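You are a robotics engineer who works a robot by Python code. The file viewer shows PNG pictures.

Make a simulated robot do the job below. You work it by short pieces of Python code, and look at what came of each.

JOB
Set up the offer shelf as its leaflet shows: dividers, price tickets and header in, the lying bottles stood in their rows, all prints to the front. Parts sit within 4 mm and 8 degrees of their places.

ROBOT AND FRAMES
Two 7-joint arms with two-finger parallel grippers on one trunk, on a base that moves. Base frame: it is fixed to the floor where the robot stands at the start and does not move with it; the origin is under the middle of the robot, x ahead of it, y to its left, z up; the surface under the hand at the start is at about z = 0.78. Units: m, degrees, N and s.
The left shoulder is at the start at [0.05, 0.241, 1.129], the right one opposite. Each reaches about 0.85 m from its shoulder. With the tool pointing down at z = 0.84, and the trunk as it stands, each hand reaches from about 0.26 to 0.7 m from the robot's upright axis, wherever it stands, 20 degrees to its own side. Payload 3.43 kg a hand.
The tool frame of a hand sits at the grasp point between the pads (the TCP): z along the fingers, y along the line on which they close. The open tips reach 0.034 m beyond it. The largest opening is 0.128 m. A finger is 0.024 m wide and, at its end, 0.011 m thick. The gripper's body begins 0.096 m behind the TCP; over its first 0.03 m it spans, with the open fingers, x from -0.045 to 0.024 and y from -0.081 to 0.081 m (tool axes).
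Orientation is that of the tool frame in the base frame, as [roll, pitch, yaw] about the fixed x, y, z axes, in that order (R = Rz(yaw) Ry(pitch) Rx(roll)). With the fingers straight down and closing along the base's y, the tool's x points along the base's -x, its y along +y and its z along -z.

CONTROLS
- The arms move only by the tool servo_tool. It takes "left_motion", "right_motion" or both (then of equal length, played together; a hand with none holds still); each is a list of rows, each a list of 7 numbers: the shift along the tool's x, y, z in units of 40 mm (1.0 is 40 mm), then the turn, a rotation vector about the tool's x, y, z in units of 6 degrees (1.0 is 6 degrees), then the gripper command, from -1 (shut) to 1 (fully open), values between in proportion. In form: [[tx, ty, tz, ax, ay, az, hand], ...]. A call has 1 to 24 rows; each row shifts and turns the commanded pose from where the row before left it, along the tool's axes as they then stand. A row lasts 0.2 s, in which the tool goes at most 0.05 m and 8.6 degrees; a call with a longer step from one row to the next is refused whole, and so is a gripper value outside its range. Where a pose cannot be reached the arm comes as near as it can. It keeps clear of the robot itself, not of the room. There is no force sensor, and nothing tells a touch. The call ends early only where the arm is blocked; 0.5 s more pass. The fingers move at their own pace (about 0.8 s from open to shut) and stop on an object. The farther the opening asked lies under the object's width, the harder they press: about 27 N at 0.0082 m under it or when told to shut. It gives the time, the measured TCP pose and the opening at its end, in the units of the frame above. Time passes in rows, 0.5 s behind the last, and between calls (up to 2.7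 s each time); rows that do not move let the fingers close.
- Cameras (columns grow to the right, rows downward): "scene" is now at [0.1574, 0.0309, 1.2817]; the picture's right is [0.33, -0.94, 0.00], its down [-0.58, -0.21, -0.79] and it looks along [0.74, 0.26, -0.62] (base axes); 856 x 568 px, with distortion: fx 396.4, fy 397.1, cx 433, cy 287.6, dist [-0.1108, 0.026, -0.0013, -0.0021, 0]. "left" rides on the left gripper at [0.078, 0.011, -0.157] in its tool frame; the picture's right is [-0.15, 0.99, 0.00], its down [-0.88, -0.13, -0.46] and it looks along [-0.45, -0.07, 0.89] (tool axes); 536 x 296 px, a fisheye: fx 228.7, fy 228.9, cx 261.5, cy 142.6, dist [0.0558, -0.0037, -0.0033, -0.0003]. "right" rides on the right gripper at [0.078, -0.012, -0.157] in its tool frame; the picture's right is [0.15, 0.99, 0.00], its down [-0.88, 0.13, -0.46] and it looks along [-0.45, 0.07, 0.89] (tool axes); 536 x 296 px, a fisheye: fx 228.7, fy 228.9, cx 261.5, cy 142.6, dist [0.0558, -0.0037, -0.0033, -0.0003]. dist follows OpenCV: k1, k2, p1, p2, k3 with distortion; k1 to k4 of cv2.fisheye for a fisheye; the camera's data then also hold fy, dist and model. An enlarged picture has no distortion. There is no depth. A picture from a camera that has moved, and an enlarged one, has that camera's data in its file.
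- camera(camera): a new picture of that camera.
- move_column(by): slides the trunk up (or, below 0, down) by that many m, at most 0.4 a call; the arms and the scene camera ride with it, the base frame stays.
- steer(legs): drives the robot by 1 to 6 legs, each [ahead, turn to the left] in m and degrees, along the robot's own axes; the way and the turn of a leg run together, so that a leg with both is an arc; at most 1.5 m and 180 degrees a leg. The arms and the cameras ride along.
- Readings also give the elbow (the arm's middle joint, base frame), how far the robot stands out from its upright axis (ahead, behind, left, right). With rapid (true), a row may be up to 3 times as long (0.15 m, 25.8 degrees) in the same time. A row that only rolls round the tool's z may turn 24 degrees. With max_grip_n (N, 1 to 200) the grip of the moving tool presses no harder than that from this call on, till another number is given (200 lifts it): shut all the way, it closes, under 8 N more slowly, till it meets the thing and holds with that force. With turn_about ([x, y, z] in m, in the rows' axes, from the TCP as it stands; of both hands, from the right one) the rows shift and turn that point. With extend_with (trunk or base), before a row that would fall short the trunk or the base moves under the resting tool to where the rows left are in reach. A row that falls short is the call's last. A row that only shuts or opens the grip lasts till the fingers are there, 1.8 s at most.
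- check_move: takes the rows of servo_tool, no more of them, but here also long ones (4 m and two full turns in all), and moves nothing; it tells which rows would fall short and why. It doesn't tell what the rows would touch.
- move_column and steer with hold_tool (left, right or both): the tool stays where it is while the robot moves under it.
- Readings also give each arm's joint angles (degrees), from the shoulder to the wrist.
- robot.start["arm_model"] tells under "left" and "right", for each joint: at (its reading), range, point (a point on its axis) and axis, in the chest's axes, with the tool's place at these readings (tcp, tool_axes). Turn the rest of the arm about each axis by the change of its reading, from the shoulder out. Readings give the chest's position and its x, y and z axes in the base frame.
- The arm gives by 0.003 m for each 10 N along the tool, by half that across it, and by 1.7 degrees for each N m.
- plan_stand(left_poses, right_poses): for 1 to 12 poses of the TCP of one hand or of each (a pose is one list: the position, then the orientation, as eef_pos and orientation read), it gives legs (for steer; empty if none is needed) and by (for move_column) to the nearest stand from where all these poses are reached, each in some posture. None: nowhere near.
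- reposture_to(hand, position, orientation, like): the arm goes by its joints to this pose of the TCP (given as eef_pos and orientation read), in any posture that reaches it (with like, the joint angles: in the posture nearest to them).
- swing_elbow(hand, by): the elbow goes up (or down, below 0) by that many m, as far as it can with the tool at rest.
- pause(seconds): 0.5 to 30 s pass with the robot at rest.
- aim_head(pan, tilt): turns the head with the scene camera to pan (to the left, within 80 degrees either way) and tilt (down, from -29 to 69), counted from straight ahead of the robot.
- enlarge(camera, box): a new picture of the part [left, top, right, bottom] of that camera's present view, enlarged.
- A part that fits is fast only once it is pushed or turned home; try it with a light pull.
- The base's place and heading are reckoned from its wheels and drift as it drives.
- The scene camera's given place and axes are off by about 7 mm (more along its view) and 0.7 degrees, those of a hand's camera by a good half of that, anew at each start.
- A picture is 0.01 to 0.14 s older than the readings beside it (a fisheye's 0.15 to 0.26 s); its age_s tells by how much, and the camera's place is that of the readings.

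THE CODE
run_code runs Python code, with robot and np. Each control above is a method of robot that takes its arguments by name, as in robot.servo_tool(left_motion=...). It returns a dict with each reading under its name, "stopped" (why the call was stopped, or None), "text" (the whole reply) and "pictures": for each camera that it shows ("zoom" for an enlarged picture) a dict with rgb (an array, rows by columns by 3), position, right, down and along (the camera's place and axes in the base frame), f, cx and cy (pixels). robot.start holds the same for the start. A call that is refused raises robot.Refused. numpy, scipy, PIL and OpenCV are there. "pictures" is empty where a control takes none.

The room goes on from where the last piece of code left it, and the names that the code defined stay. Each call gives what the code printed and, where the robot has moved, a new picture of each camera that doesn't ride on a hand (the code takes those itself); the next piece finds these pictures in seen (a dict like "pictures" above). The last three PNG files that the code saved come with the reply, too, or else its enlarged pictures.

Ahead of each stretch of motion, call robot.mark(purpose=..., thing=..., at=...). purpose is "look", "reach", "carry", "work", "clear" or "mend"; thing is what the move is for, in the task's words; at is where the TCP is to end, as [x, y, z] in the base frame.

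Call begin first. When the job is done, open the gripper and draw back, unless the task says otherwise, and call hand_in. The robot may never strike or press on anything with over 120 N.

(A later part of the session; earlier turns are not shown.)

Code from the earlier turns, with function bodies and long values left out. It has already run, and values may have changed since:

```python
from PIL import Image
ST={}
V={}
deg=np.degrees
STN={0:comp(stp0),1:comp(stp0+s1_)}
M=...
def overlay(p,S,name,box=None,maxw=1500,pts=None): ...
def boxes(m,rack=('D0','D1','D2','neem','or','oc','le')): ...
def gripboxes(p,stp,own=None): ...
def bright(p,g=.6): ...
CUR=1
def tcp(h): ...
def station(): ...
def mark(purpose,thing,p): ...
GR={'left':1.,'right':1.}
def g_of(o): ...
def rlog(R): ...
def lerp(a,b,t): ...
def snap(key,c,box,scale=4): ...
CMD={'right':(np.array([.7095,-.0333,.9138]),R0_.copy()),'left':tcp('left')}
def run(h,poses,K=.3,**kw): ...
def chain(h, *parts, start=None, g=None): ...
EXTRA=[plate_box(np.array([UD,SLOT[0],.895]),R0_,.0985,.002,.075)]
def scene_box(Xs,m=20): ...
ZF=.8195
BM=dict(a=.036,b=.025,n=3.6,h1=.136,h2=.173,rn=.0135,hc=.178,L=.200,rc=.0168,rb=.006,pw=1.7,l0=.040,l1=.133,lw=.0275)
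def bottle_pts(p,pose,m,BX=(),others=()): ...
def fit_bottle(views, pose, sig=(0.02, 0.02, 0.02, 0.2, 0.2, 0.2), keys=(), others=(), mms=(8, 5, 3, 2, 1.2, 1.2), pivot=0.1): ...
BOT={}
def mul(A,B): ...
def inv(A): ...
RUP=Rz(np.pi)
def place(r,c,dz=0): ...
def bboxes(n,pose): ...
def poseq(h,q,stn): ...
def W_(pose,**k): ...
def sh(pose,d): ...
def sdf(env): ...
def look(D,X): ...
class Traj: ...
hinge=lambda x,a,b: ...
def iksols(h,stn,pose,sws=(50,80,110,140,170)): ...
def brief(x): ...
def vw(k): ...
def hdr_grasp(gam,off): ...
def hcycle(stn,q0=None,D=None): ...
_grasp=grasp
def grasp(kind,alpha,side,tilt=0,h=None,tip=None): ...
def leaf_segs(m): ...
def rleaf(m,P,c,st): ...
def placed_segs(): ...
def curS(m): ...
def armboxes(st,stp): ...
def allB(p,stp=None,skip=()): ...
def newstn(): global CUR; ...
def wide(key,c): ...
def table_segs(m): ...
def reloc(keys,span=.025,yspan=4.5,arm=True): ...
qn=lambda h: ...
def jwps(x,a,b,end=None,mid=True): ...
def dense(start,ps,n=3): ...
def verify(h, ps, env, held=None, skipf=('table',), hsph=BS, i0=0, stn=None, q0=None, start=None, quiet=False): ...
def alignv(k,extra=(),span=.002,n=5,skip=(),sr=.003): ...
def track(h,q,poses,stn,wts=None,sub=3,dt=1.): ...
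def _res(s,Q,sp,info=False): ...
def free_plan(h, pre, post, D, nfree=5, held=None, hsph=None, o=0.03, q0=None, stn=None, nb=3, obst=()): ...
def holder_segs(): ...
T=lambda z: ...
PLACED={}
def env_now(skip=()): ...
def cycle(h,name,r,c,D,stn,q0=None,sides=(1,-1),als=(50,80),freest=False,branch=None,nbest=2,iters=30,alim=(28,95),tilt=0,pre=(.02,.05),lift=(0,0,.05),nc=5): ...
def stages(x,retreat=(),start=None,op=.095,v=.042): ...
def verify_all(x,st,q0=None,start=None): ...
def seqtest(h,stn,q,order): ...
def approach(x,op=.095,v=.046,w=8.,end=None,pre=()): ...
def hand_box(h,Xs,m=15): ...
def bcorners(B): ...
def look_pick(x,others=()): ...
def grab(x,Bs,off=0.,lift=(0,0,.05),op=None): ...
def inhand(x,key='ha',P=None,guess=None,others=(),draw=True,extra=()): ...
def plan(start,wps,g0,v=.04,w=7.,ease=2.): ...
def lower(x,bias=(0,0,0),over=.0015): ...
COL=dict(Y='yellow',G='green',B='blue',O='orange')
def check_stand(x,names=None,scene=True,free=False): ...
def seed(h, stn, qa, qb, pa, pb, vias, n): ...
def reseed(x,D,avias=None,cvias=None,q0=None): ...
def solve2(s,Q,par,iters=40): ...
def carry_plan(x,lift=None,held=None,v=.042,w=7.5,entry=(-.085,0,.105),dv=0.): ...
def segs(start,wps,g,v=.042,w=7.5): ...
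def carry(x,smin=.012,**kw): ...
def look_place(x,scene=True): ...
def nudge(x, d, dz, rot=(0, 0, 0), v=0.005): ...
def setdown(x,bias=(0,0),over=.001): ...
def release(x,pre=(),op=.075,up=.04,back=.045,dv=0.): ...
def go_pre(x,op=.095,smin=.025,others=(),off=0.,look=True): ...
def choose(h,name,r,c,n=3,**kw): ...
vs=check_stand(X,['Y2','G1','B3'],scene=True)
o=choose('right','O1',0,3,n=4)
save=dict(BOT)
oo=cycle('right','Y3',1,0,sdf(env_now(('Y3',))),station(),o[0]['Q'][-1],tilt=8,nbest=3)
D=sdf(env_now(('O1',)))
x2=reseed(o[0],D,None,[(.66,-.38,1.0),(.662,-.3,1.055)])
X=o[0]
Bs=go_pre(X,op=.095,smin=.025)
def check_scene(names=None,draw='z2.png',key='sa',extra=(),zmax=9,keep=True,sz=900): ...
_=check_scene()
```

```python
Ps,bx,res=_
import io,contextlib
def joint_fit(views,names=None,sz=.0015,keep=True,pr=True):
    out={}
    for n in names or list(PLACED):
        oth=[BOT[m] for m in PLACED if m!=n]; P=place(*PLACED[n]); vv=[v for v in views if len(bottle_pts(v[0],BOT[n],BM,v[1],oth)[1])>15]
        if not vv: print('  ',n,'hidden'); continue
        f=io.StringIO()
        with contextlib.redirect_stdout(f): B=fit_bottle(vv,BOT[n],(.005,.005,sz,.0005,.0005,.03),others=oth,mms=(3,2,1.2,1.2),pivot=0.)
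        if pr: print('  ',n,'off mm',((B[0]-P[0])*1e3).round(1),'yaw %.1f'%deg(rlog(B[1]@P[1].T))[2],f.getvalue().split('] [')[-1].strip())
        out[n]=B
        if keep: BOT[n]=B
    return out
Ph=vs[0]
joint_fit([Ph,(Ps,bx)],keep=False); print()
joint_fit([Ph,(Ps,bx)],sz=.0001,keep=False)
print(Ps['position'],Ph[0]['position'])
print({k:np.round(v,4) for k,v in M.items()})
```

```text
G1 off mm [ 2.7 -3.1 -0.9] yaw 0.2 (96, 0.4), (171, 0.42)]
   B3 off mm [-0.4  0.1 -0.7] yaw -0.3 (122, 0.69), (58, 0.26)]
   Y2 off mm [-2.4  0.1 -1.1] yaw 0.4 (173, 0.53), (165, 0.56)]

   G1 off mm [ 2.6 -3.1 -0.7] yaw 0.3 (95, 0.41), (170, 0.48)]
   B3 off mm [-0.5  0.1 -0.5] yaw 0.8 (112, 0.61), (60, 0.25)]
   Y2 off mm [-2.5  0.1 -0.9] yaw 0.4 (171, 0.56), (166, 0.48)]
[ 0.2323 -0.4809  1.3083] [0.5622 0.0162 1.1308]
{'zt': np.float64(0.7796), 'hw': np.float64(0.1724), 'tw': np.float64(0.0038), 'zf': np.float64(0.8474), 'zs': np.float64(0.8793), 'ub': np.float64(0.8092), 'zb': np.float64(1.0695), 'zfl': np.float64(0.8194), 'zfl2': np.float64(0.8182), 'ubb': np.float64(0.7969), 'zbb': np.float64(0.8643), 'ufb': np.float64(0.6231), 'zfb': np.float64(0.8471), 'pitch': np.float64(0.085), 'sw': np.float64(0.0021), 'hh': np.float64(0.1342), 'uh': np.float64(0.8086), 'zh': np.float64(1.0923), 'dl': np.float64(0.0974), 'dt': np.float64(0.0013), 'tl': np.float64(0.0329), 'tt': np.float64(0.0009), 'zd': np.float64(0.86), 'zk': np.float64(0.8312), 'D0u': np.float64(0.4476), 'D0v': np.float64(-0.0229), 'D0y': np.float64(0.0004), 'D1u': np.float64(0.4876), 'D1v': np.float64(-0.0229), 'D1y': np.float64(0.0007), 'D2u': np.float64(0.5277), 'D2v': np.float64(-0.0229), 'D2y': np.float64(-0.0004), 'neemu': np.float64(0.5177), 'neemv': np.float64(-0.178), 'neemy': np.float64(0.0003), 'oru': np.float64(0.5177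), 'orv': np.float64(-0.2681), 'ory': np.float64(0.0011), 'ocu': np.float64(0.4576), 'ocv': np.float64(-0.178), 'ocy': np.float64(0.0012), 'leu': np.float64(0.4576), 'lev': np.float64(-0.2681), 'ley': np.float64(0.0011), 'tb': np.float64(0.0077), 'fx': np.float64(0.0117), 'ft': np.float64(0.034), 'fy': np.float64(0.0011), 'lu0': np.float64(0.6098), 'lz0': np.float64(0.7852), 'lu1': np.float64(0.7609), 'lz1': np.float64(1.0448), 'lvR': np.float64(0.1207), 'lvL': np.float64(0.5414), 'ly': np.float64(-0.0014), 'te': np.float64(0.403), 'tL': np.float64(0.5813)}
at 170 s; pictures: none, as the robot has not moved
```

```python
r_=joint_fit([Ph,(Ps,bx)],sz=.0005,keep=True,pr=False)
BOT['O1']=Bs
run('right',grab(X,Bs,0.))
snap('ha','right',[110,0,420,225],3); B=inhand(X,'ha',draw=False)
assert abs(ST['right_opening']-.0703)<.002
carry(X,dv=-.004,smin=.012)
look_place(X,True)
```

```text
right t 172.3 p [ 0.6594 -0.4285  0.8245] z [-0.006 -0.509 -0.861] x [ 0.025  0.86  -0.509] open 0.0704 q [61, 99, -92, 111, -89, 90, 16] sw 112 chest z 1.1657 stopped None
   rows 6 err mm [ 4.4  2.5 -0.7] deg [-0.03 -0.37 -0.05]
 bottle bottom [ 0.6539 -0.5652  0.8036] cap [ 0.6617 -0.3763  0.8058] axis [0.041 0.999 0.011] label [ 0.001 -0.011  1.   ] [(162, 0.35)]
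  in hand: grip point shift mm [ 1.2 -0.2 -0.5] turn deg [-0.94  0.31  0.49]
 plan 1.51 {'clr': (0.029, 0, 15), 'slf': 0.112, 'lim': 13, 'q4': 113, 'key': 0.15, 'nul': 6}
 check 24 rows {'h:B3': (0.019, 23), 'h:div2': (0.023, 23), 'f:B3c': (0.03, 23), 'h:sideR': (0.034, 23), 'h:B3c': (0.037, 23), 'back': (0.047, 6)} {'err': 0.0, 'lim': 13.578, 'q4': 111.54, 'slf': 0.21} end q [-21, 129, 3, 124, -109, 97, 139]
right t 177.7 p [ 0.7101 -0.2504  1.0487] z [ 0.851 -0.014 -0.525] x [0.525 0.013 0.851] open 0.0702 q [-20, 128, 3, 124, -110, 98, 138] sw 131 chest z 1.1652 stopped None
   rows 24 err mm [ 2.4 -1.1  0.2] deg [-0.11  0.45  0.18]
   ha shift mm [-1.1 -0.3 -0.5] deg [ 0.05  0.05 -0.08] n 26 med 0.04
 bottle bottom [ 0.7373 -0.2529  0.9119] cap [ 0.7232 -0.2499  1.1003] axis [-0.074  0.016  0.997] label [-0.997 -0.006 -0.074] [(145, 0.34)]
  in hand: grip point shift mm [ 1.4 -0.1 -0.1] turn deg [-0.06  5.07  0.64]
  bottom minus place mm [-29.7  -7.4  92.4] turn [-0.95 -4.25  0.3 ]
   sa shift mm [0.1 0.1 0.7] deg [-0.06 -0.   -0.08] n 93 med 0.08
 bottle bottom [ 0.7369 -0.2528  0.9113] cap [ 0.7237 -0.2499  1.0998] axis [-0.07   0.015  0.997] label [-0.998  0.009 -0.07 ] [(153, 0.71), (120, 0.47)]
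  with scene [-30.1  -7.3  91.8] turn [-0.85 -4.   -0.55]
at 178 s; pictures: scene, z1.png
```

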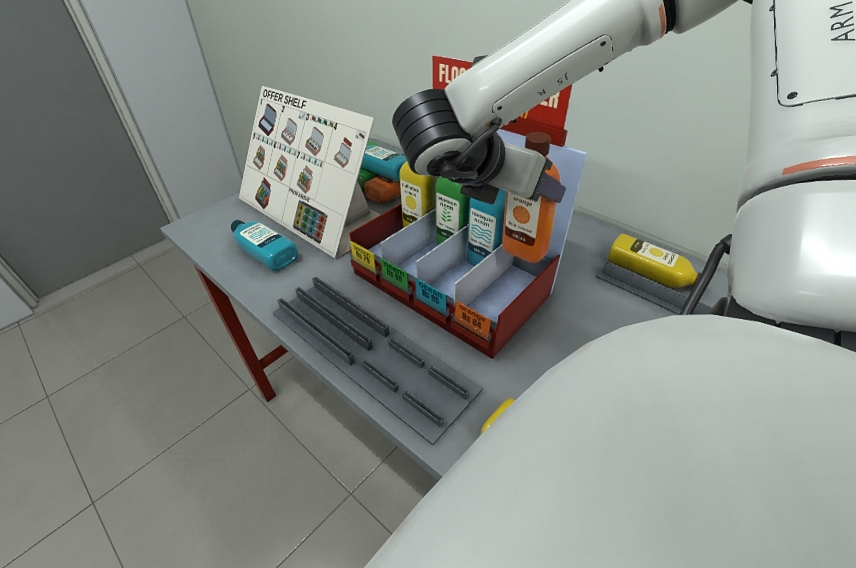

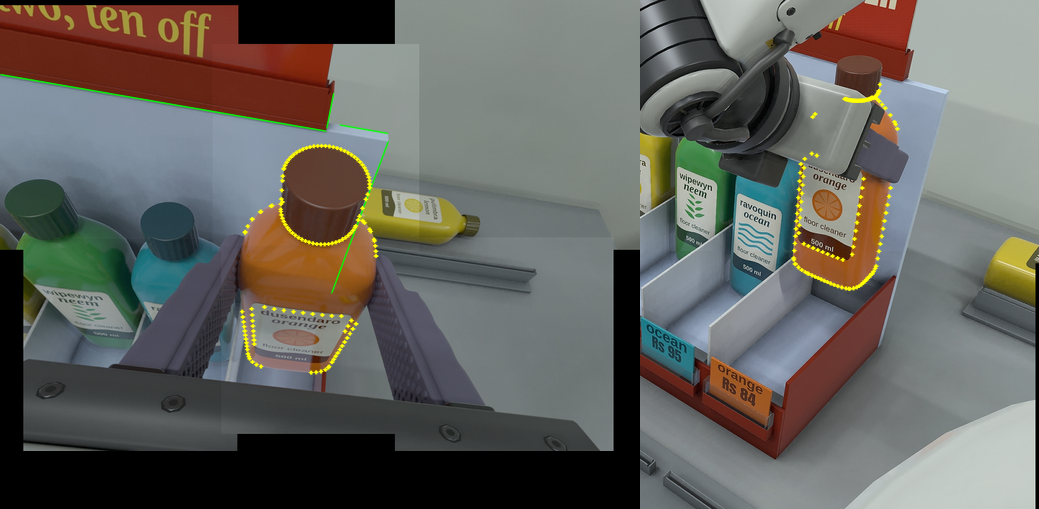

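```python
lower(X,(-.0005,-.0015,0),over=-.006)
look_place(X,True)
def nb_check(x,names):
    h=x['h']; vv=[(x['Pr'],gripboxes(V['ha'],STN[CUR])+boxes(M,())+EXTRA)]
    for n in names:
        oth=[BOT[m] for m in PLACED if m!=n]+[x['B']]; P=place(*PLACED[n])
        with contextlib.redirect_stdout(io.StringIO()): B=fit_bottle(vv,BOT[n],(.002,.004,.0002,.0005,.0005,.005),others=oth,mms=(4,2,1.2,1.2),pivot=0.)
        print('   neighbour',n,((B[0]-P[0])*1e3).round(1))
nb_check(X,['B3','G1'])
```

```text
right t 180.4 p [ 0.7495 -0.2465  0.9636] z [ 0.815 -0.013 -0.579] x [ 0.579 -0.009  0.815] open 0.0702 q [-29, 120, -1, 118, -120, 89, 141] sw 130 chest z 1.1652 stopped None
   rows 8 err mm [ 1.   0.4 -0. ] deg [ 0.08 -0.6  -0.26]
   ha shift mm [-0.6 -1.2 -0.1] deg [-0.05  0.03 -0.04] n 23 med 0.08
 bottle bottom [ 0.7682 -0.2479  0.8253] cap [ 0.7666 -0.2479  1.0143] axis [-0.008 -0.     1.   ] label [-1.     0.009 -0.008] [(157, 0.36)]
  in hand: grip point shift mm [ 1.3 -0.1 -0.3] turn deg [-0.05  4.97  0.41]
  bottom minus place mm [ 1.2 -2.4  5.8] turn [ 0.01 -0.47 -0.53]
   sa shift mm [ 0.5 -0.1  0.1] deg [-0.06 -0.02 -0.03] n 67 med 0.05
 bottle bottom [ 0.7682 -0.2478  0.8248] cap [ 0.7673 -0.248   1.0138] axis [-0.005 -0.001  1.   ] label [-1.     0.015 -0.005] [(166, 0.36), (74, 0.18)]
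  with scene [ 1.2 -2.3  5.3] turn [ 0.07 -0.28 -0.85]
   neighbour B3 [ 0.3  0.8 -0.6]
   neighbour G1 [ 3.5 -2.  -0.8]
at 180 s; pictures: scene, z1.png
```

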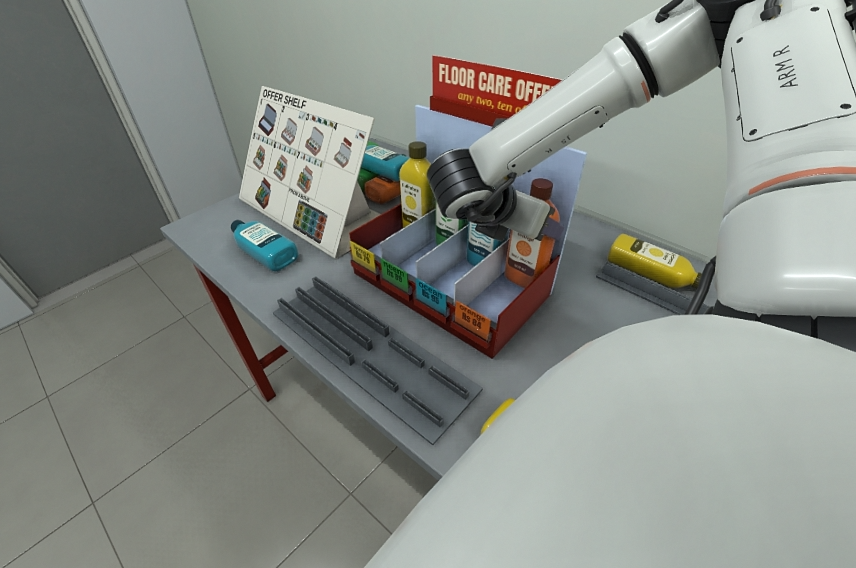

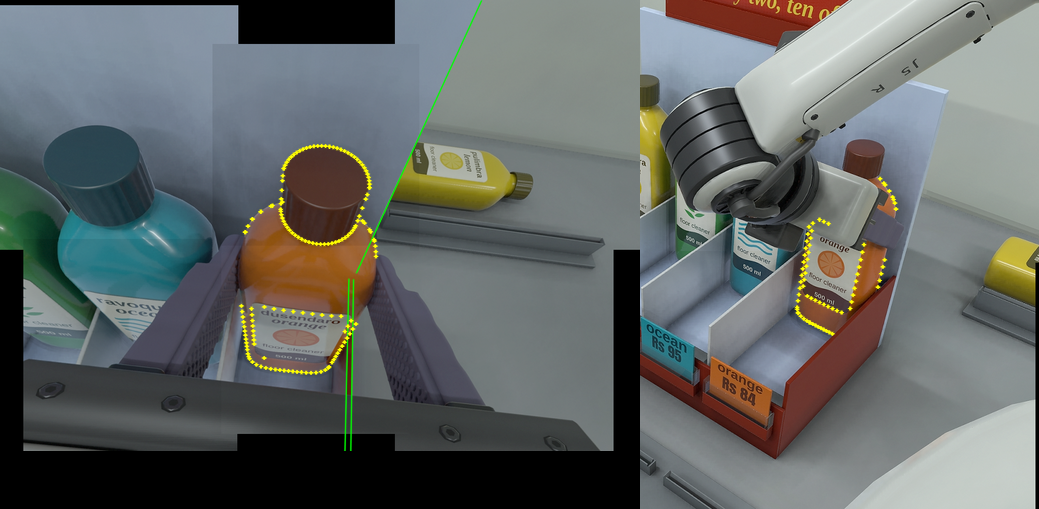

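```python
X['B']=(X['B'][0]+[0,0,-.0003],X['B'][1])
run('right',setdown(X,bias=(.0003,-.0018)),K=0)
look_place(X,True); nb_check(X,['B3'])
```

```text
set down by mm [-0.9  0.6 -5.5]
right t 181.2 p [ 0.7495 -0.2471  0.9586] z [ 0.815 -0.011 -0.579] x [ 0.579 -0.008  0.815] open 0.0702 q [-31, 120, 0, 117, -121, 89, 142] sw 130 chest z 1.1653 stopped None
   rows 3 err mm [ 1.9 -0.8  1.5] deg [ 0.08 -0.6  -0.16]
   ha shift mm [-0.4 -0.5 -0.1] deg [-0.04  0.03 -0.02] n 22 med 0.07
 bottle bottom [ 0.7684 -0.2477  0.8203] cap [ 0.7668 -0.2478  1.0093] axis [-0.009 -0.001  1.   ] label [-1.     0.007 -0.009] [(157, 0.35)]
  in hand: grip point shift mm [ 1.3 -0.1 -0.3] turn deg [-0.06  4.98  0.4 ]
  bottom minus place mm [ 1.4 -2.2  0.8] turn [ 0.03 -0.49 -0.43]
   sa shift mm [ 0.4 -0.3  0.1] deg [-0.04 -0.02 -0.03] n 77 med 0.06
 bottle bottom [ 0.7683 -0.2474  0.8203] cap [ 0.7669 -0.2478  1.0093] axis [-0.007 -0.002  1.   ] label [-1.     0.019 -0.007] [(160, 0.48), (67, 0.78)]
  with scene [ 1.3 -1.9  0.8] turn [ 0.11 -0.43 -1.09]
   neighbour B3 [-1.3 -1.5 -0.8]
at 181 s; pictures: scene, z1.png
```

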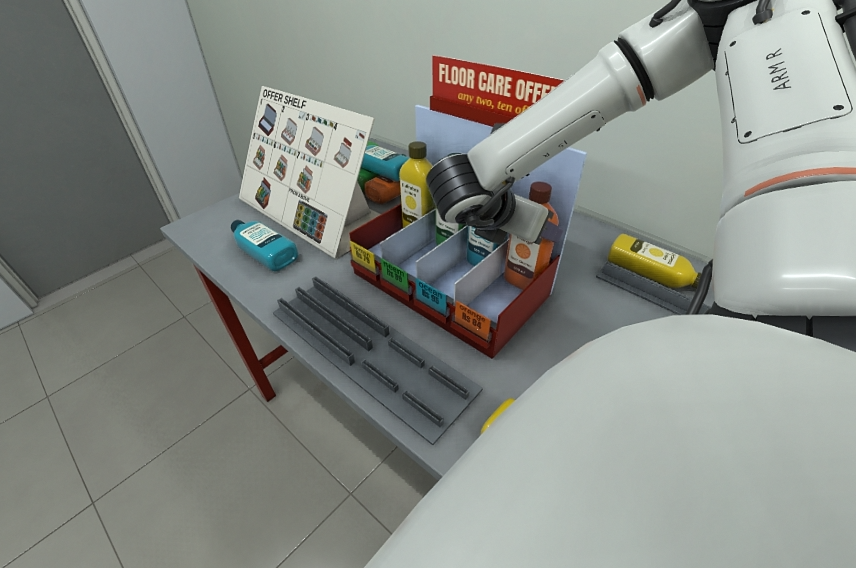

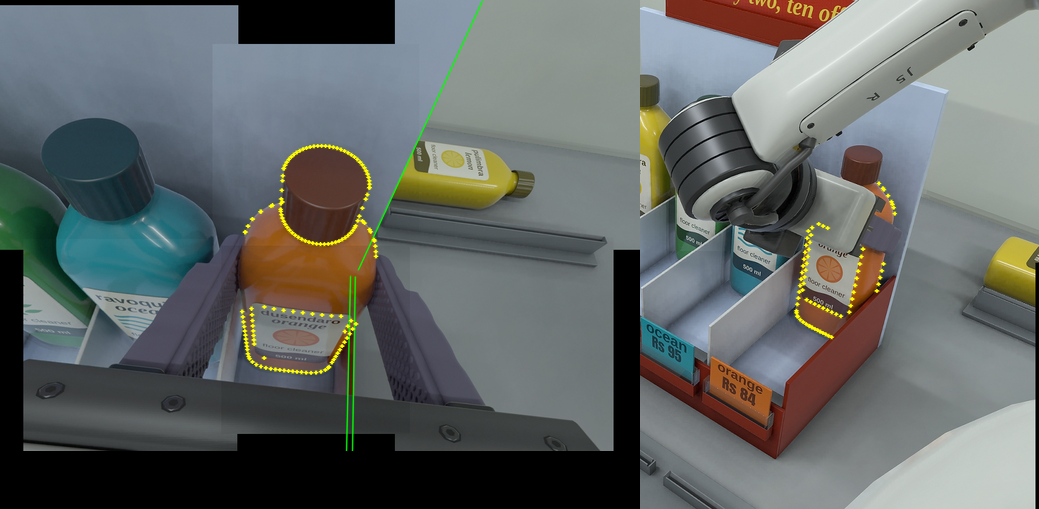

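```python
def release2(x,pre=(),op=.0745,dv=0.,end=None,first=.03):
    h=x['h']; P=pre[-1][:2] if len(pre) else CMD[h]; zt=P[1][:,2]; d1=-zt*.8+np.array([0,0,.45]); d1=d1/np.linalg.norm(d1)*first
    end=sh(P,(-.05,dv,.06)) if end is None else end
    if len(pre): run(h,list(pre),K=0)
    mark('clear',COL[x['name'][0]]+' bottle',end[0])
    run(h,chain(h,g_of(op),[W_(sh(P,d1+[0,dv,0]),v=.009,b=.008),W_(end,v=.028),dict(ease=1.5)]),K=.3)
    BOT[x['name']]=place(*x['rc']); PLACED[x['name']]=x['rc']
h='right'; P=CMD[h]
pre=chain(h,[W_(sh(P,(-.0007,0,-.0012)),v=.005),dict(ease=1.)])
release2(X,pre,dv=-.0003)
def views2(h,scene=True,box=[60,0,470,225]):
    snap('ha',h,box,3); Pr=alignv('ha',span=.003,n=7); vs=[(Pr,gripboxes(V['ha'],STN[CUR])+boxes(M,())+EXTRA)]
    if scene:
        snap('sa','scene',scene_box([(u,v,z) for u in(.6,.81) for v in(.055,-.29) for z in(.78,1.1)],5),4); ab=[(G,c_,hh*[.8,.8,.9]) for G,c_,hh in armboxes(V['sa']['st'],STN[CUR])]
        Ps=alignv('sa',[b for q in BOT.values() for b in bboxes('n',q).values()]+ab); vs.append((Ps,gripboxes(V['sa'],STN[CUR])+boxes(M,())+EXTRA+ab))
    return vs
def draw_views(vs,names=None,szs=(700,560,500)):
    ims=[overlay(bright(p,.75),{},None,None,sz,pts=np.vstack([bottle_pts(p,BOT[n],BM,bx,[BOT[m] for m in PLACED if m!=n])[1] for n in names or PLACED])) for (p,bx),sz in zip(vs,szs)]
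    Image.fromarray(np.hstack([np.pad(i,((0,max(j.shape[0] for j in ims)-i.shape[0]),(0,0),(0,0))) for i in ims])).save('z1.png')
vs=views2('right'); joint_fit(vs,['O1','B3'],sz=.0005); joint_fit(vs+[Ph,(Ps,bx)],['G1','Y2'],sz=.0005); draw_views(vs)
```

```text
right t 181.6 p [ 0.7488 -0.247   0.9587] z [ 0.819 -0.015 -0.574] x [ 0.574 -0.009  0.819] open 0.0702 q [-31, 120, 0, 117, -121, 89, 142] sw 131 chest z 1.1653 stopped None
   rows 1 err mm [ 1.9 -0.6  2.8] deg [ 0.02 -1.   -0.34]
right t 184.7 p [ 0.6974 -0.246   1.0167] z [ 0.817 -0.015 -0.576] x [ 0.576 -0.009  0.817] open 0.0741 q [-26, 125, 7, 123, -111, 96, 142] sw 129 chest z 1.1661 stopped None
   rows 8 err mm [0.5 0.7 0.8] deg [ 0.02 -0.8  -0.34]
   ha shift mm [-0.3 -1.  -1. ] deg [-0.04  0.12  0.01] n 90 med 0.12
   sa shift mm [ 0.5 -0.3  0.7] deg [-0.04  0.03 -0.06] n 169 med 0.11
   O1 off mm [ 1.  -2.1 -0.9] yaw -1.0 (201, 0.39), (45, 0.72)]
   B3 off mm [-0.7  1.2 -0.3] yaw -0.2 (117, 0.66), (31, 0.26)]
   G1 off mm [ 3.  -3.1 -0.8] yaw 0.4 (149, 0.81), (93, 0.27), (171, 0.52)]
   Y2 off mm [-2.2  0.2 -1.2] yaw 0.5 (126, 0.74), (175, 0.47), (165, 0.64)]
at 185 s; pictures: scene, z1.png
```

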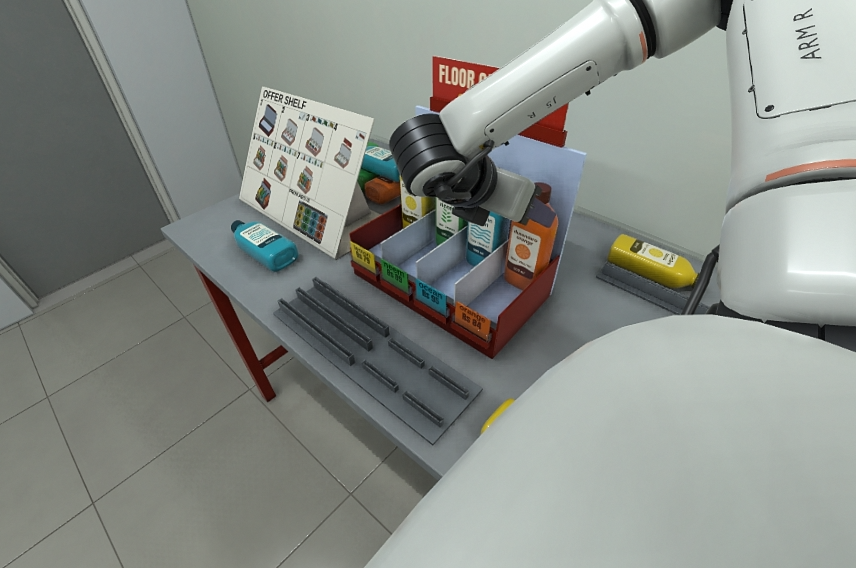

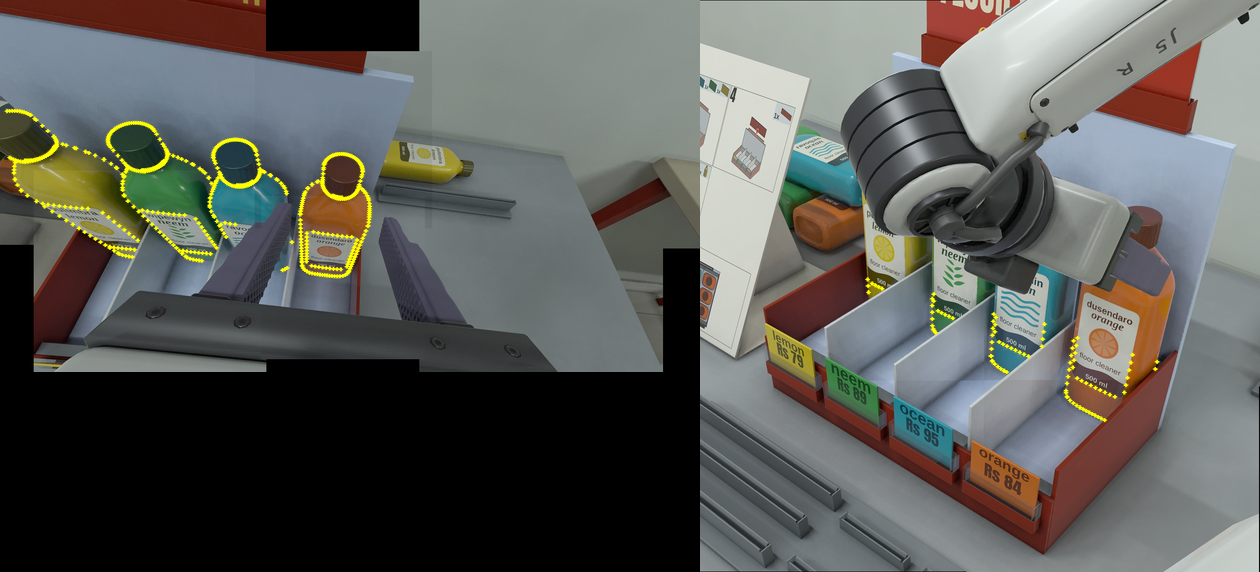

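```python
def cap_pose(n,al,side=-1,h_=.191,tip=.012,yaw=0.):
    Gb=_grasp('cap',al,side,yaw,h_,tip); return mul((BOT[n][0],RUP),Gb),Gb
h='right'; CMD[h]=tcp(h)
for al in (55,62,70):
    Gw,Gb=cap_pose('G1',al); pre=sh(Gw,-Gw[1][:,2]*.045)
    ps=plan(CMD[h],[W_(lerp(sh(CMD[h],(-.015,0,.015)),sh(pre,(-.03,0,0)),.55),b=.05,g=g_of(.055)),W_(pre,v=.028)],GR[h],.04,7.5)
    print(al,Gw[0],pre[0]); verify(h,ps,env_now()); q=track(h,qn(h),ps,station())[-1][0]
    p2=plan(pre,[W_(Gw,v=.015)],g_of(.055),ease=1.5); verify(h,p2,env_now(('G1',)),q0=q,start=pre)
```

```text
55 [ 0.752  -0.0786  1.0223] [ 0.7151 -0.0786  1.0481]
 check 8 rows {'f:G1c': (0.017, 6), 'f:B3c': (0.018, 5), 'f:O1c': (0.023, 0), 'f:O1': (0.031, 0), 'f:B3': (0.031, 0), 'f:Y2c': (0.033, 7)} {'err': 0.0, 'lim': 10.198, 'q4': 81.427, 'slf': 0.239} end q [-53, 137, 31, 81, -107, 91, 120]
 check 5 rows {'f:B3c': (0.019, 4), 'f:back': (0.024, 4), 'f:Y2c': (0.026, 4), 'f:B3': (0.026, 4), 'f:Y2': (0.03, 4), 'f:holder': (0.058, 3)} {'err': 0.0, 'lim': 8.786, 'q4': 78.286, 'slf': 0.26} end q [-56, 134, 29, 78, -110, 87, 119]
62 [ 0.7506 -0.0786  1.02  ] [ 0.7109 -0.0786  1.0412]
 check 8 rows {'f:G1c': (0.018, 7), 'f:B3c': (0.018, 5), 'f:O1c': (0.023, 0), 'f:O1': (0.03, 0), 'f:B3': (0.031, 0), 'f:Y2c': (0.033, 7)} {'err': 0.0, 'lim': 7.15, 'q4': 82.781, 'slf': 0.239} end q [-56, 140, 29, 83, -110, 93, 126]
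 check 5 rows {'f:B3c': (0.019, 4), 'f:back': (0.025, 4), 'f:Y2c': (0.026, 4), 'f:B3': (0.026, 4), 'f:Y2': (0.031, 4), 'f:holder': (0.058, 3)} {'err': 0.0, 'lim': 5.868, 'q4': 79.459, 'slf': 0.254} end q [-59, 136, 28, 79, -114, 89, 124]
70 [ 0.7493 -0.0786  1.0172] [ 0.707  -0.0786  1.0326]
 check 8 rows {'f:G1c': (0.017, 6), 'f:B3c': (0.019, 6), 'f:O1c': (0.023, 0), 'f:O1': (0.03, 0), 'f:B3': (0.031, 0), 'f:Y2c': (0.033, 7)} {'err': 0.0, 'lim': 3.435, 'q4': 82.934, 'slf': 0.238} end q [-60, 144, 27, 83, -114, 96, 131]
 check 5 rows {'f:B3c': (0.019, 4), 'f:back': (0.025, 4), 'f:Y2c': (0.026, 4), 'f:B3': (0.027, 4), 'f:Y2': (0.031, 4), 'f:holder': (0.057, 4)} {'err': 0.0, 'lim': 2.227, 'q4': 79.591, 'slf': 0.247} end q [-62, 139, 26, 80, -118, 92, 129]
at 185 s; pictures: none, as the robot has not moved
```

```python
Gw,Gb=cap_pose('G1',50); pre=sh(Gw,-Gw[1][:,2]*.047)
ps=plan(CMD[h],[W_(lerp(sh(CMD[h],(-.015,0,.025)),sh(pre,(-.03,0,0.005)),.5),b=.05,g=g_of(.055)),W_(pre,v=.026)],GR[h],.04,7.5)
s=verify(h,ps,env_now(),i0=1); assert s>.016
mark('mend','green bottle',Gw[0]); run(h,ps)
vs=views2('right'); joint_fit(vs,['G1','Y2','B3'],sz=.0005); draw_views(vs); print(vs[0][0]['tool'][0],CMD[h][0],pre[0])
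```

```text
check 8 rows {'f:G1c': (0.019, 6), 'f:B3c': (0.021, 6), 'f:O1c': (0.024, 1), 'f:Y2c': (0.034, 7), 'f:B3': (0.034, 1), 'f:O1': (0.037, 1)} {'err': 0.0, 'lim': 12.015, 'q4': 79.86, 'slf': 0.239} end q [-51, 135, 32, 80, -104, 90, 116]
right t 186.7 p [ 0.7154 -0.0779  1.0514] z [ 0.763 -0.002 -0.647] x [0.647 0.    0.763] open 0.0553 q [-49, 138, 27, 80, -100, 87, 117] sw 132 chest z 1.1672 stopped None
   rows 8 err mm [-1.8  0.7 -2.7] deg [-0.06  0.3  -0.07]
   ha shift mm [-0.9 -3.7 -0. ] deg [ 0.04 -0.05 -0.04] n 101 med 0.23
   sa shift mm [0.5 0.  0.8] deg [-0.06  0.02 -0.06] n 200 med 0.12
   G1 off mm [ 3.2 -2.9 -0.6] yaw 0.4 (150, 0.55), (91, 0.52)]
   Y2 off mm [-2.1  0.3 -0.5] yaw 0.4 (101, 0.56), (57, 0.26)]
   B3 off mm [-0.3  1.5 -0.8] yaw -0.5 (79, 0.78), (192, 0.44)]
[ 0.7145 -0.0816  1.0514] [ 0.7166 -0.0783  1.0533] [ 0.7172 -0.0786  1.0541]
at 187 s; pictures: scene, z1.png
```

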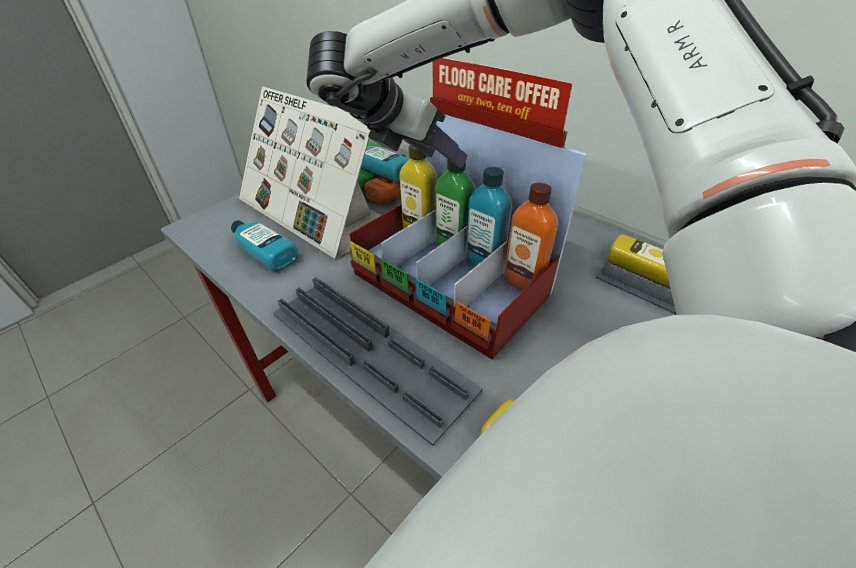

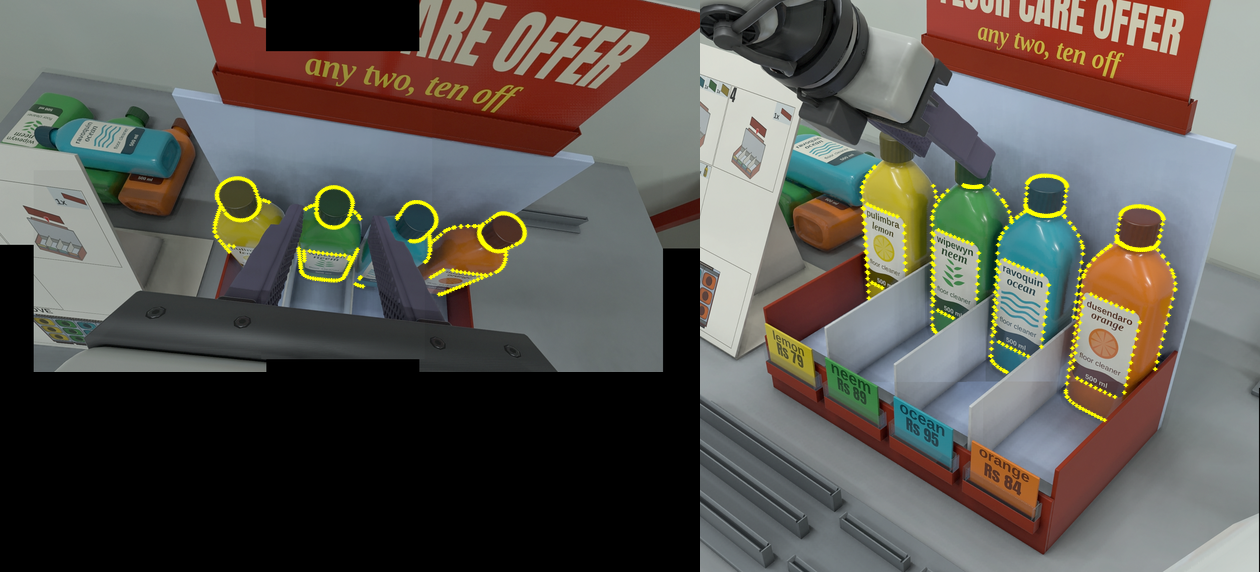

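```python
V['hstack']=V['ha']; PST=vs[0][0]
CMD[h]=vs[0][0]['tool']; Gw,Gb=cap_pose('G1',50)
run(h,chain(h,[W_(Gw,v=.015),dict(ease=1.5)],-1),K=0)
XT=dict(h='right',name='G1',rc=(0,1),sp=dict(Gb=Gb))
def look_cap(x,scene=True):
    h=x['h']; n=x['name']; P=place(*x['rc']); oth=[BOT[m] for m in PLACED if m!=n]; vs=views2(h,scene,[110,0,420,225]); x['tool']=vs[0][0]['tool']
    B0=mul(x['tool'],x['held']) if 'held' in x else BOT[n]
    with contextlib.redirect_stdout(io.StringIO()): B=fit_bottle(vs,B0,(.003,.003,.002,.015,.015,.03),others=oth,mms=(4,2,1.2,1.2),pivot=.19)
    x['B']=B; x['held']=mul(inv(x['tool']),B); BOT[n]=B
    print('  bottom minus place mm',((B[0]-P[0])*1e3).round(1),'cap',((B[0]+B[1][:,2]*.19-P[0]-[0,0,.19])*1e3).round(1),'turn',deg(rlog(B[1]@P[1].T)).round(2)); draw_views(vs,[n],(560,500))
look_cap(XT)
```

```text
right t 189.0 p [ 0.7556 -0.0761  1.0264] z [ 0.763  0.004 -0.647] x [ 0.647 -0.001  0.763] open 0.0325 q [-53, 135, 25, 75, -102, 82, 115] sw 134 chest z 1.1683 stopped None
   rows 6 err mm [2.2 2.3 2.4] deg [0.19 0.3  0.13]
   ha shift mm [-0.3 -1.1  0.7] deg [-0.09 -0.   -0.06] n 46 med 0.09
   sa shift mm [0.3 0.1 0.9] deg [-0.07  0.02 -0.07] n 196 med 0.12
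  bottom minus place mm [ 2.  -3.   0.4] cap [ 1.6 -1.4  0.4] turn [-0.47 -0.14 -0.14]
at 189 s; pictures: scene, z1.png
```

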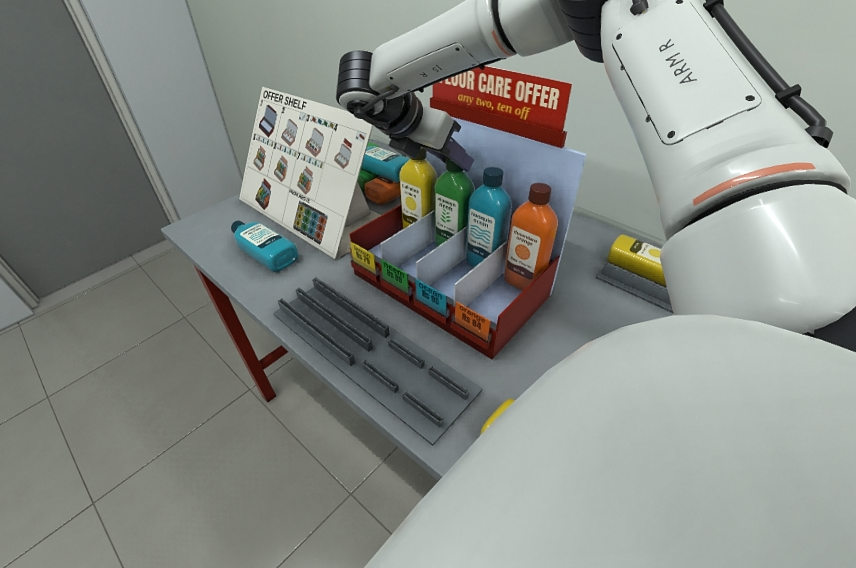

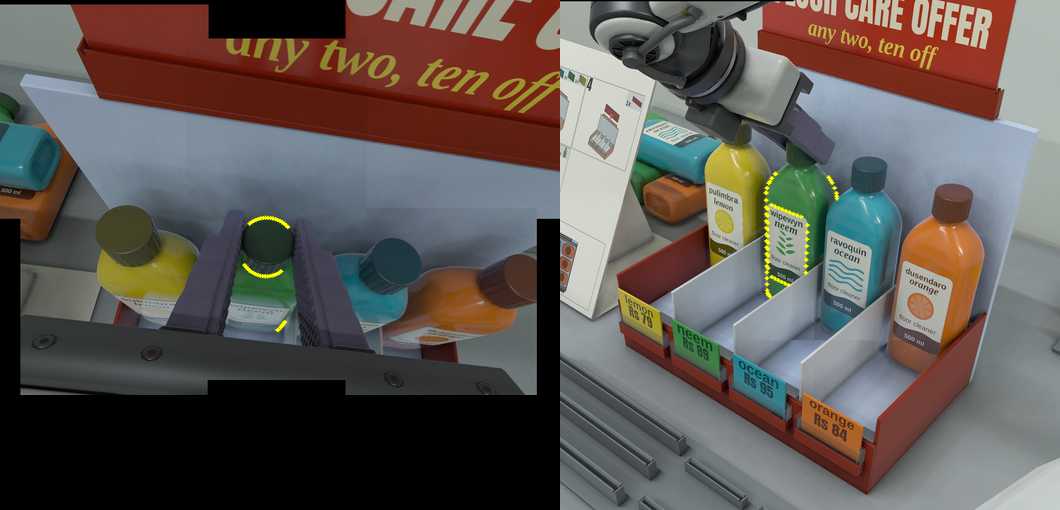

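```python
P=CMD[h]
run(h,chain(h,[W_(sh(P,(0,0,.003)),v=.005,b=.001),W_(sh(P,(-.002,.002,.0035)),v=.004),dict(ease=1.)]),K=0)
look_cap(XT)
```

```text
right t 190.1 p [ 0.7541 -0.0735  1.0276] z [ 0.762  0.    -0.648] x [0.648 0.    0.762] open 0.0325 q [-53, 136, 25, 75, -102, 82, 114] sw 134 chest z 1.167 stopped None
   rows 3 err mm [2.7 2.9 0.1] deg [-0.   0.4  0. ]
   ha shift mm [ 0.1 -1.1 -0.2] deg [-0.09  0.06  0.07] n 46 med 0.07
   sa shift mm [0.4 0.  0.7] deg [-0.07  0.01 -0.06] n 194 med 0.11
  bottom minus place mm [-0.6 -0.5  1.1] cap [0.3 1.1 1.1] turn [-0.5   0.27 -0.18]
at 190 s; pictures: scene, z1.png
```

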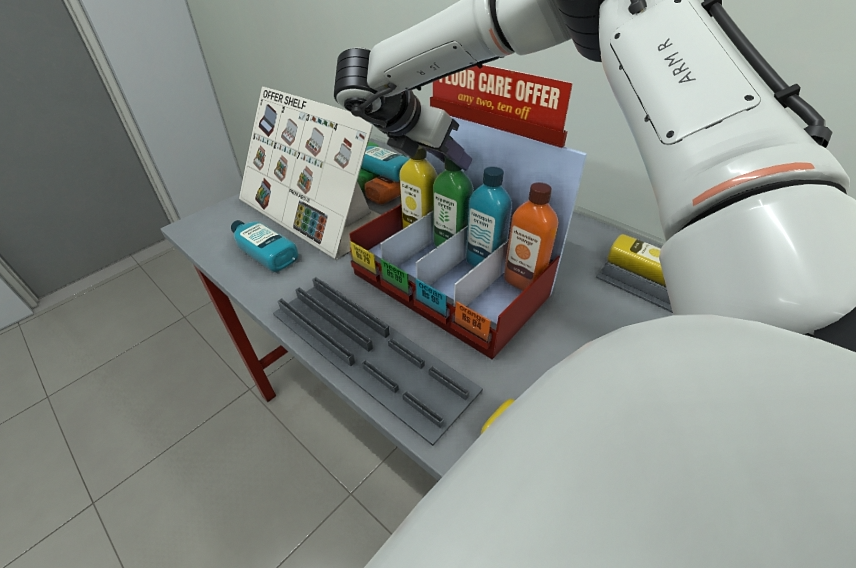

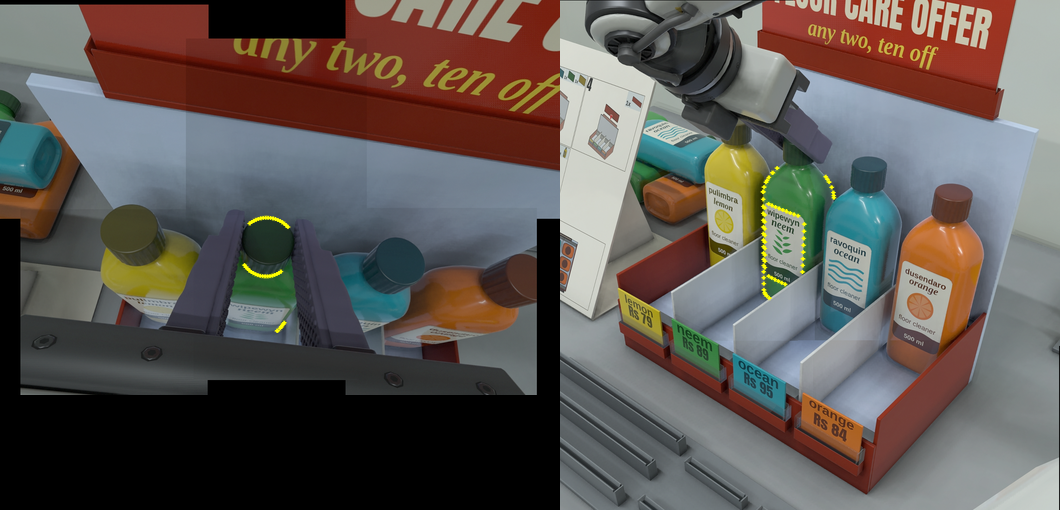

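```python
def cap_release(x,dz,d=(0,0),op=.06,back=.05):
    h=x['h']; P=CMD[h]; P2=sh(P,(d[0],d[1],dz)); run(h,chain(h,[W_(P2,v=.004),dict(ease=1.)]),K=0)
    end=sh(P2,-P2[1][:,2]*back+[-.005,0,.003]); mark('clear',COL[x['name'][0]]+' bottle',end[0])
    run(h,chain(h,g_of(op),[W_(end,v=.025),dict(ease=1.5)]))
    BOT[x['name']]=(np.r_[x['B'][0][:2],ZF],RUP)
cap_release(XT,-.0025,(.0002,0))
vs=views2('right'); joint_fit(vs,['G1','Y2','B3','O1'],sz=.0005); draw_views(vs)
o=choose('right','Y3',1,0,n=3)
for x in o[:1]:
    print(np.array([poseq('right',q,station())[0] for q in x['Q']]).round(3).tolist()); print(x['Q'].round().astype(int).tolist())
    GR_rel=GR['right']; verify_all(x,stages(x))
```

```text
right t 190.5 p [ 0.7544 -0.0728  1.0258] z [ 0.763  0.002 -0.647] x [0.647 0.    0.763] open 0.0325 q [-53, 136, 25, 75, -102, 82, 114] sw 134 chest z 1.1671 stopped None
   rows 2 err mm [2.8 3.6 0.8] deg [0.06 0.3  0.08]
right t 192.3 p [ 0.7118 -0.0734  1.0617] z [ 0.767  0.003 -0.641] x [ 0.641 -0.004  0.767] open 0.0597 q [-49, 139, 28, 78, -100, 88, 116] sw 132 chest z 1.1663 stopped None
   rows 5 err mm [3.5 3.  1.6] deg [ 0.32 -0.1  -0.01]
   ha shift mm [ 2.3  0.1 -1.7] deg [-0.03  0.05 -0.01] n 106 med 0.18
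   sa shift mm [ 0.6 -0.2  0.8] deg [-0.05  0.04 -0.06] n 200 med 0.1
   G1 off mm [ 1.2  1.3 -1.3] yaw -0.3 (168, 0.75), (128, 0.7)]
   Y2 off mm [-1.3  1.1 -1.9] yaw 0.5 (80, 0.56), (94, 0.41)]
   B3 off mm [-0.2  1.5 -0.8] yaw -0.6 (74, 0.75), (192, 0.43)]
   O1 off mm [ 0.6 -1.9 -0.8] yaw -1.1 (125, 0.87), (206, 0.45)]
   Y3 28.11 side 1 al 44 [] {'clr': (0.018, 13, 27), 'slf': 0.251, 'lim': -2, 'q4': 18, 'key': 0.98, 'nul': 14} [-28, 61, 101, 18, -114, 81, -107] [-68, 143, 36, 62, -99, 73, -71]
   Y3 28.4 side 1 al 44 [] {'clr': (0.018, 13, 27), 'slf': 0.251, 'lim': -2, 'q4': 18, 'key': 0.98, 'nul': 13} [-33, 60, 90, 18, -99, 78, -106] [-68, 143, 36, 62, -99, 73, -71]
   Y3 28.6 side -1 al 44 [] {'clr': (0.012, 12, 29), 'slf': 0.251, 'lim': -2, 'q4': 18, 'key': 0.98, 'nul': 13} [-35, 60, 84, 18, -91, 77, 74] [-68, 143, 36, 62, -99, 73, 109]
[[0.713, -0.074, 1.061], [0.702, -0.067, 1.17], [0.754, -0.099, 1.246], [0.928, -0.205, 1.109], [0.98, -0.325, 0.971], [1.014, -0.489, 0.884], [1.01, -0.474, 0.823], [1.015, -0.475, 0.871], [1.019, -0.373, 0.97], [1.001, -0.26, 1.054], [0.965, -0.142, 1.128], [0.912, -0.033, 1.199], [0.802, 0.049, 1.247], [0.626, -0.014, 1.07], [0.658, -0.005, 1.055], [0.695, -0.005, 1.034], [0.694, 0.002, 0.963], [0.658, -0.007, 1.024]]
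[[-49, 139, 28, 78, -100, 88, 116], [-31, 126, 37, 77, -91, 85, 85], [-17, 111, 44, 71, -85, 84, 49], [-1, 81, 53, 51, -96, 89, -11], [-12, 68, 80, 38, -111, 93, -58], [-37, 63, 107, 22, -112, 88, -102], [-28, 61, 101, 18, -114, 81, -107], [-33, 63, 104, 22, -113, 86, -102], [-25, 72, 87, 34, -114, 89, -99], [-24, 83, 65, 43, -104, 82, -96], [-35, 98, 55, 47, -95, 69, -95], [-43, 114, 52, 48, -100, 58, -95], [-45, 126, 49, 56, -110, 57, -89], [-53, 137, 44, 80, -102, 83, -69], [-57, 140, 42, 71, -100, 83, -73], [-58, 139, 38, 68, -100, 78, -75], [-68, 143, 36, 62, -99, 73, -71], [-58, 141, 38, 72, -99, 79, -69]]
 check 22 rows {'f:hin': (0.019, 8), 'f:Y3': (0.023, 21), 'f:hstand': (0.037, 21), 'hin': (0.042, 12), 'f:Y3c': (0.042, 21), 'wall': (0.045, 21)} {'err': 0.0, 'lim': 9.019, 'q4': 16.083, 'slf': 0.26} end q [-41, 65, 107, 16, -108, 87, -104]
 check 5 rows {'f:hstand': (-0.015, 4), 'hstand': (0.041, 4), 'wall': (0.044, 0), 'f:wall': (0.071, 0), 'table': (0.072, 4), 'f:back': (0.204, 4)} {'err': 0.013, 'lim': 4.063, 'q4': 6.063, 'slf': 0.309} end q [-30, 65, 105, 9, -115, 81, -112]
 check 31 rows {'f:hin': (0.019, 22), 'h:div0': (0.021, 30), 'h:leaf': (0.023, 23), 'h:hin': (0.03, 20), 'h:sideL': (0.035, 30), 'wall': (0.037, 4)} {'err': 0.013, 'lim': 1.037, 'q4': 8.599, 'slf': 0.243} end q [-63, 146, 44, 60, -99, 86, -76]
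 check 8 rows {'h:sideL': (0.004, 7), 'h:div0': (0.004, 3), 'h:Y2': (0.004, 7), 'f:G1': (0.012, 7), 'h:Y2c': (0.012, 4), 'f:Y2': (0.013, 5)} {'err': 0.015, 'lim': 1.018, 'q4': 57.881, 'slf': 0.244} end q [-65, 146, 27, 63, -92, 71, -70]
at 192 s; pictures: scene, z1.png
```

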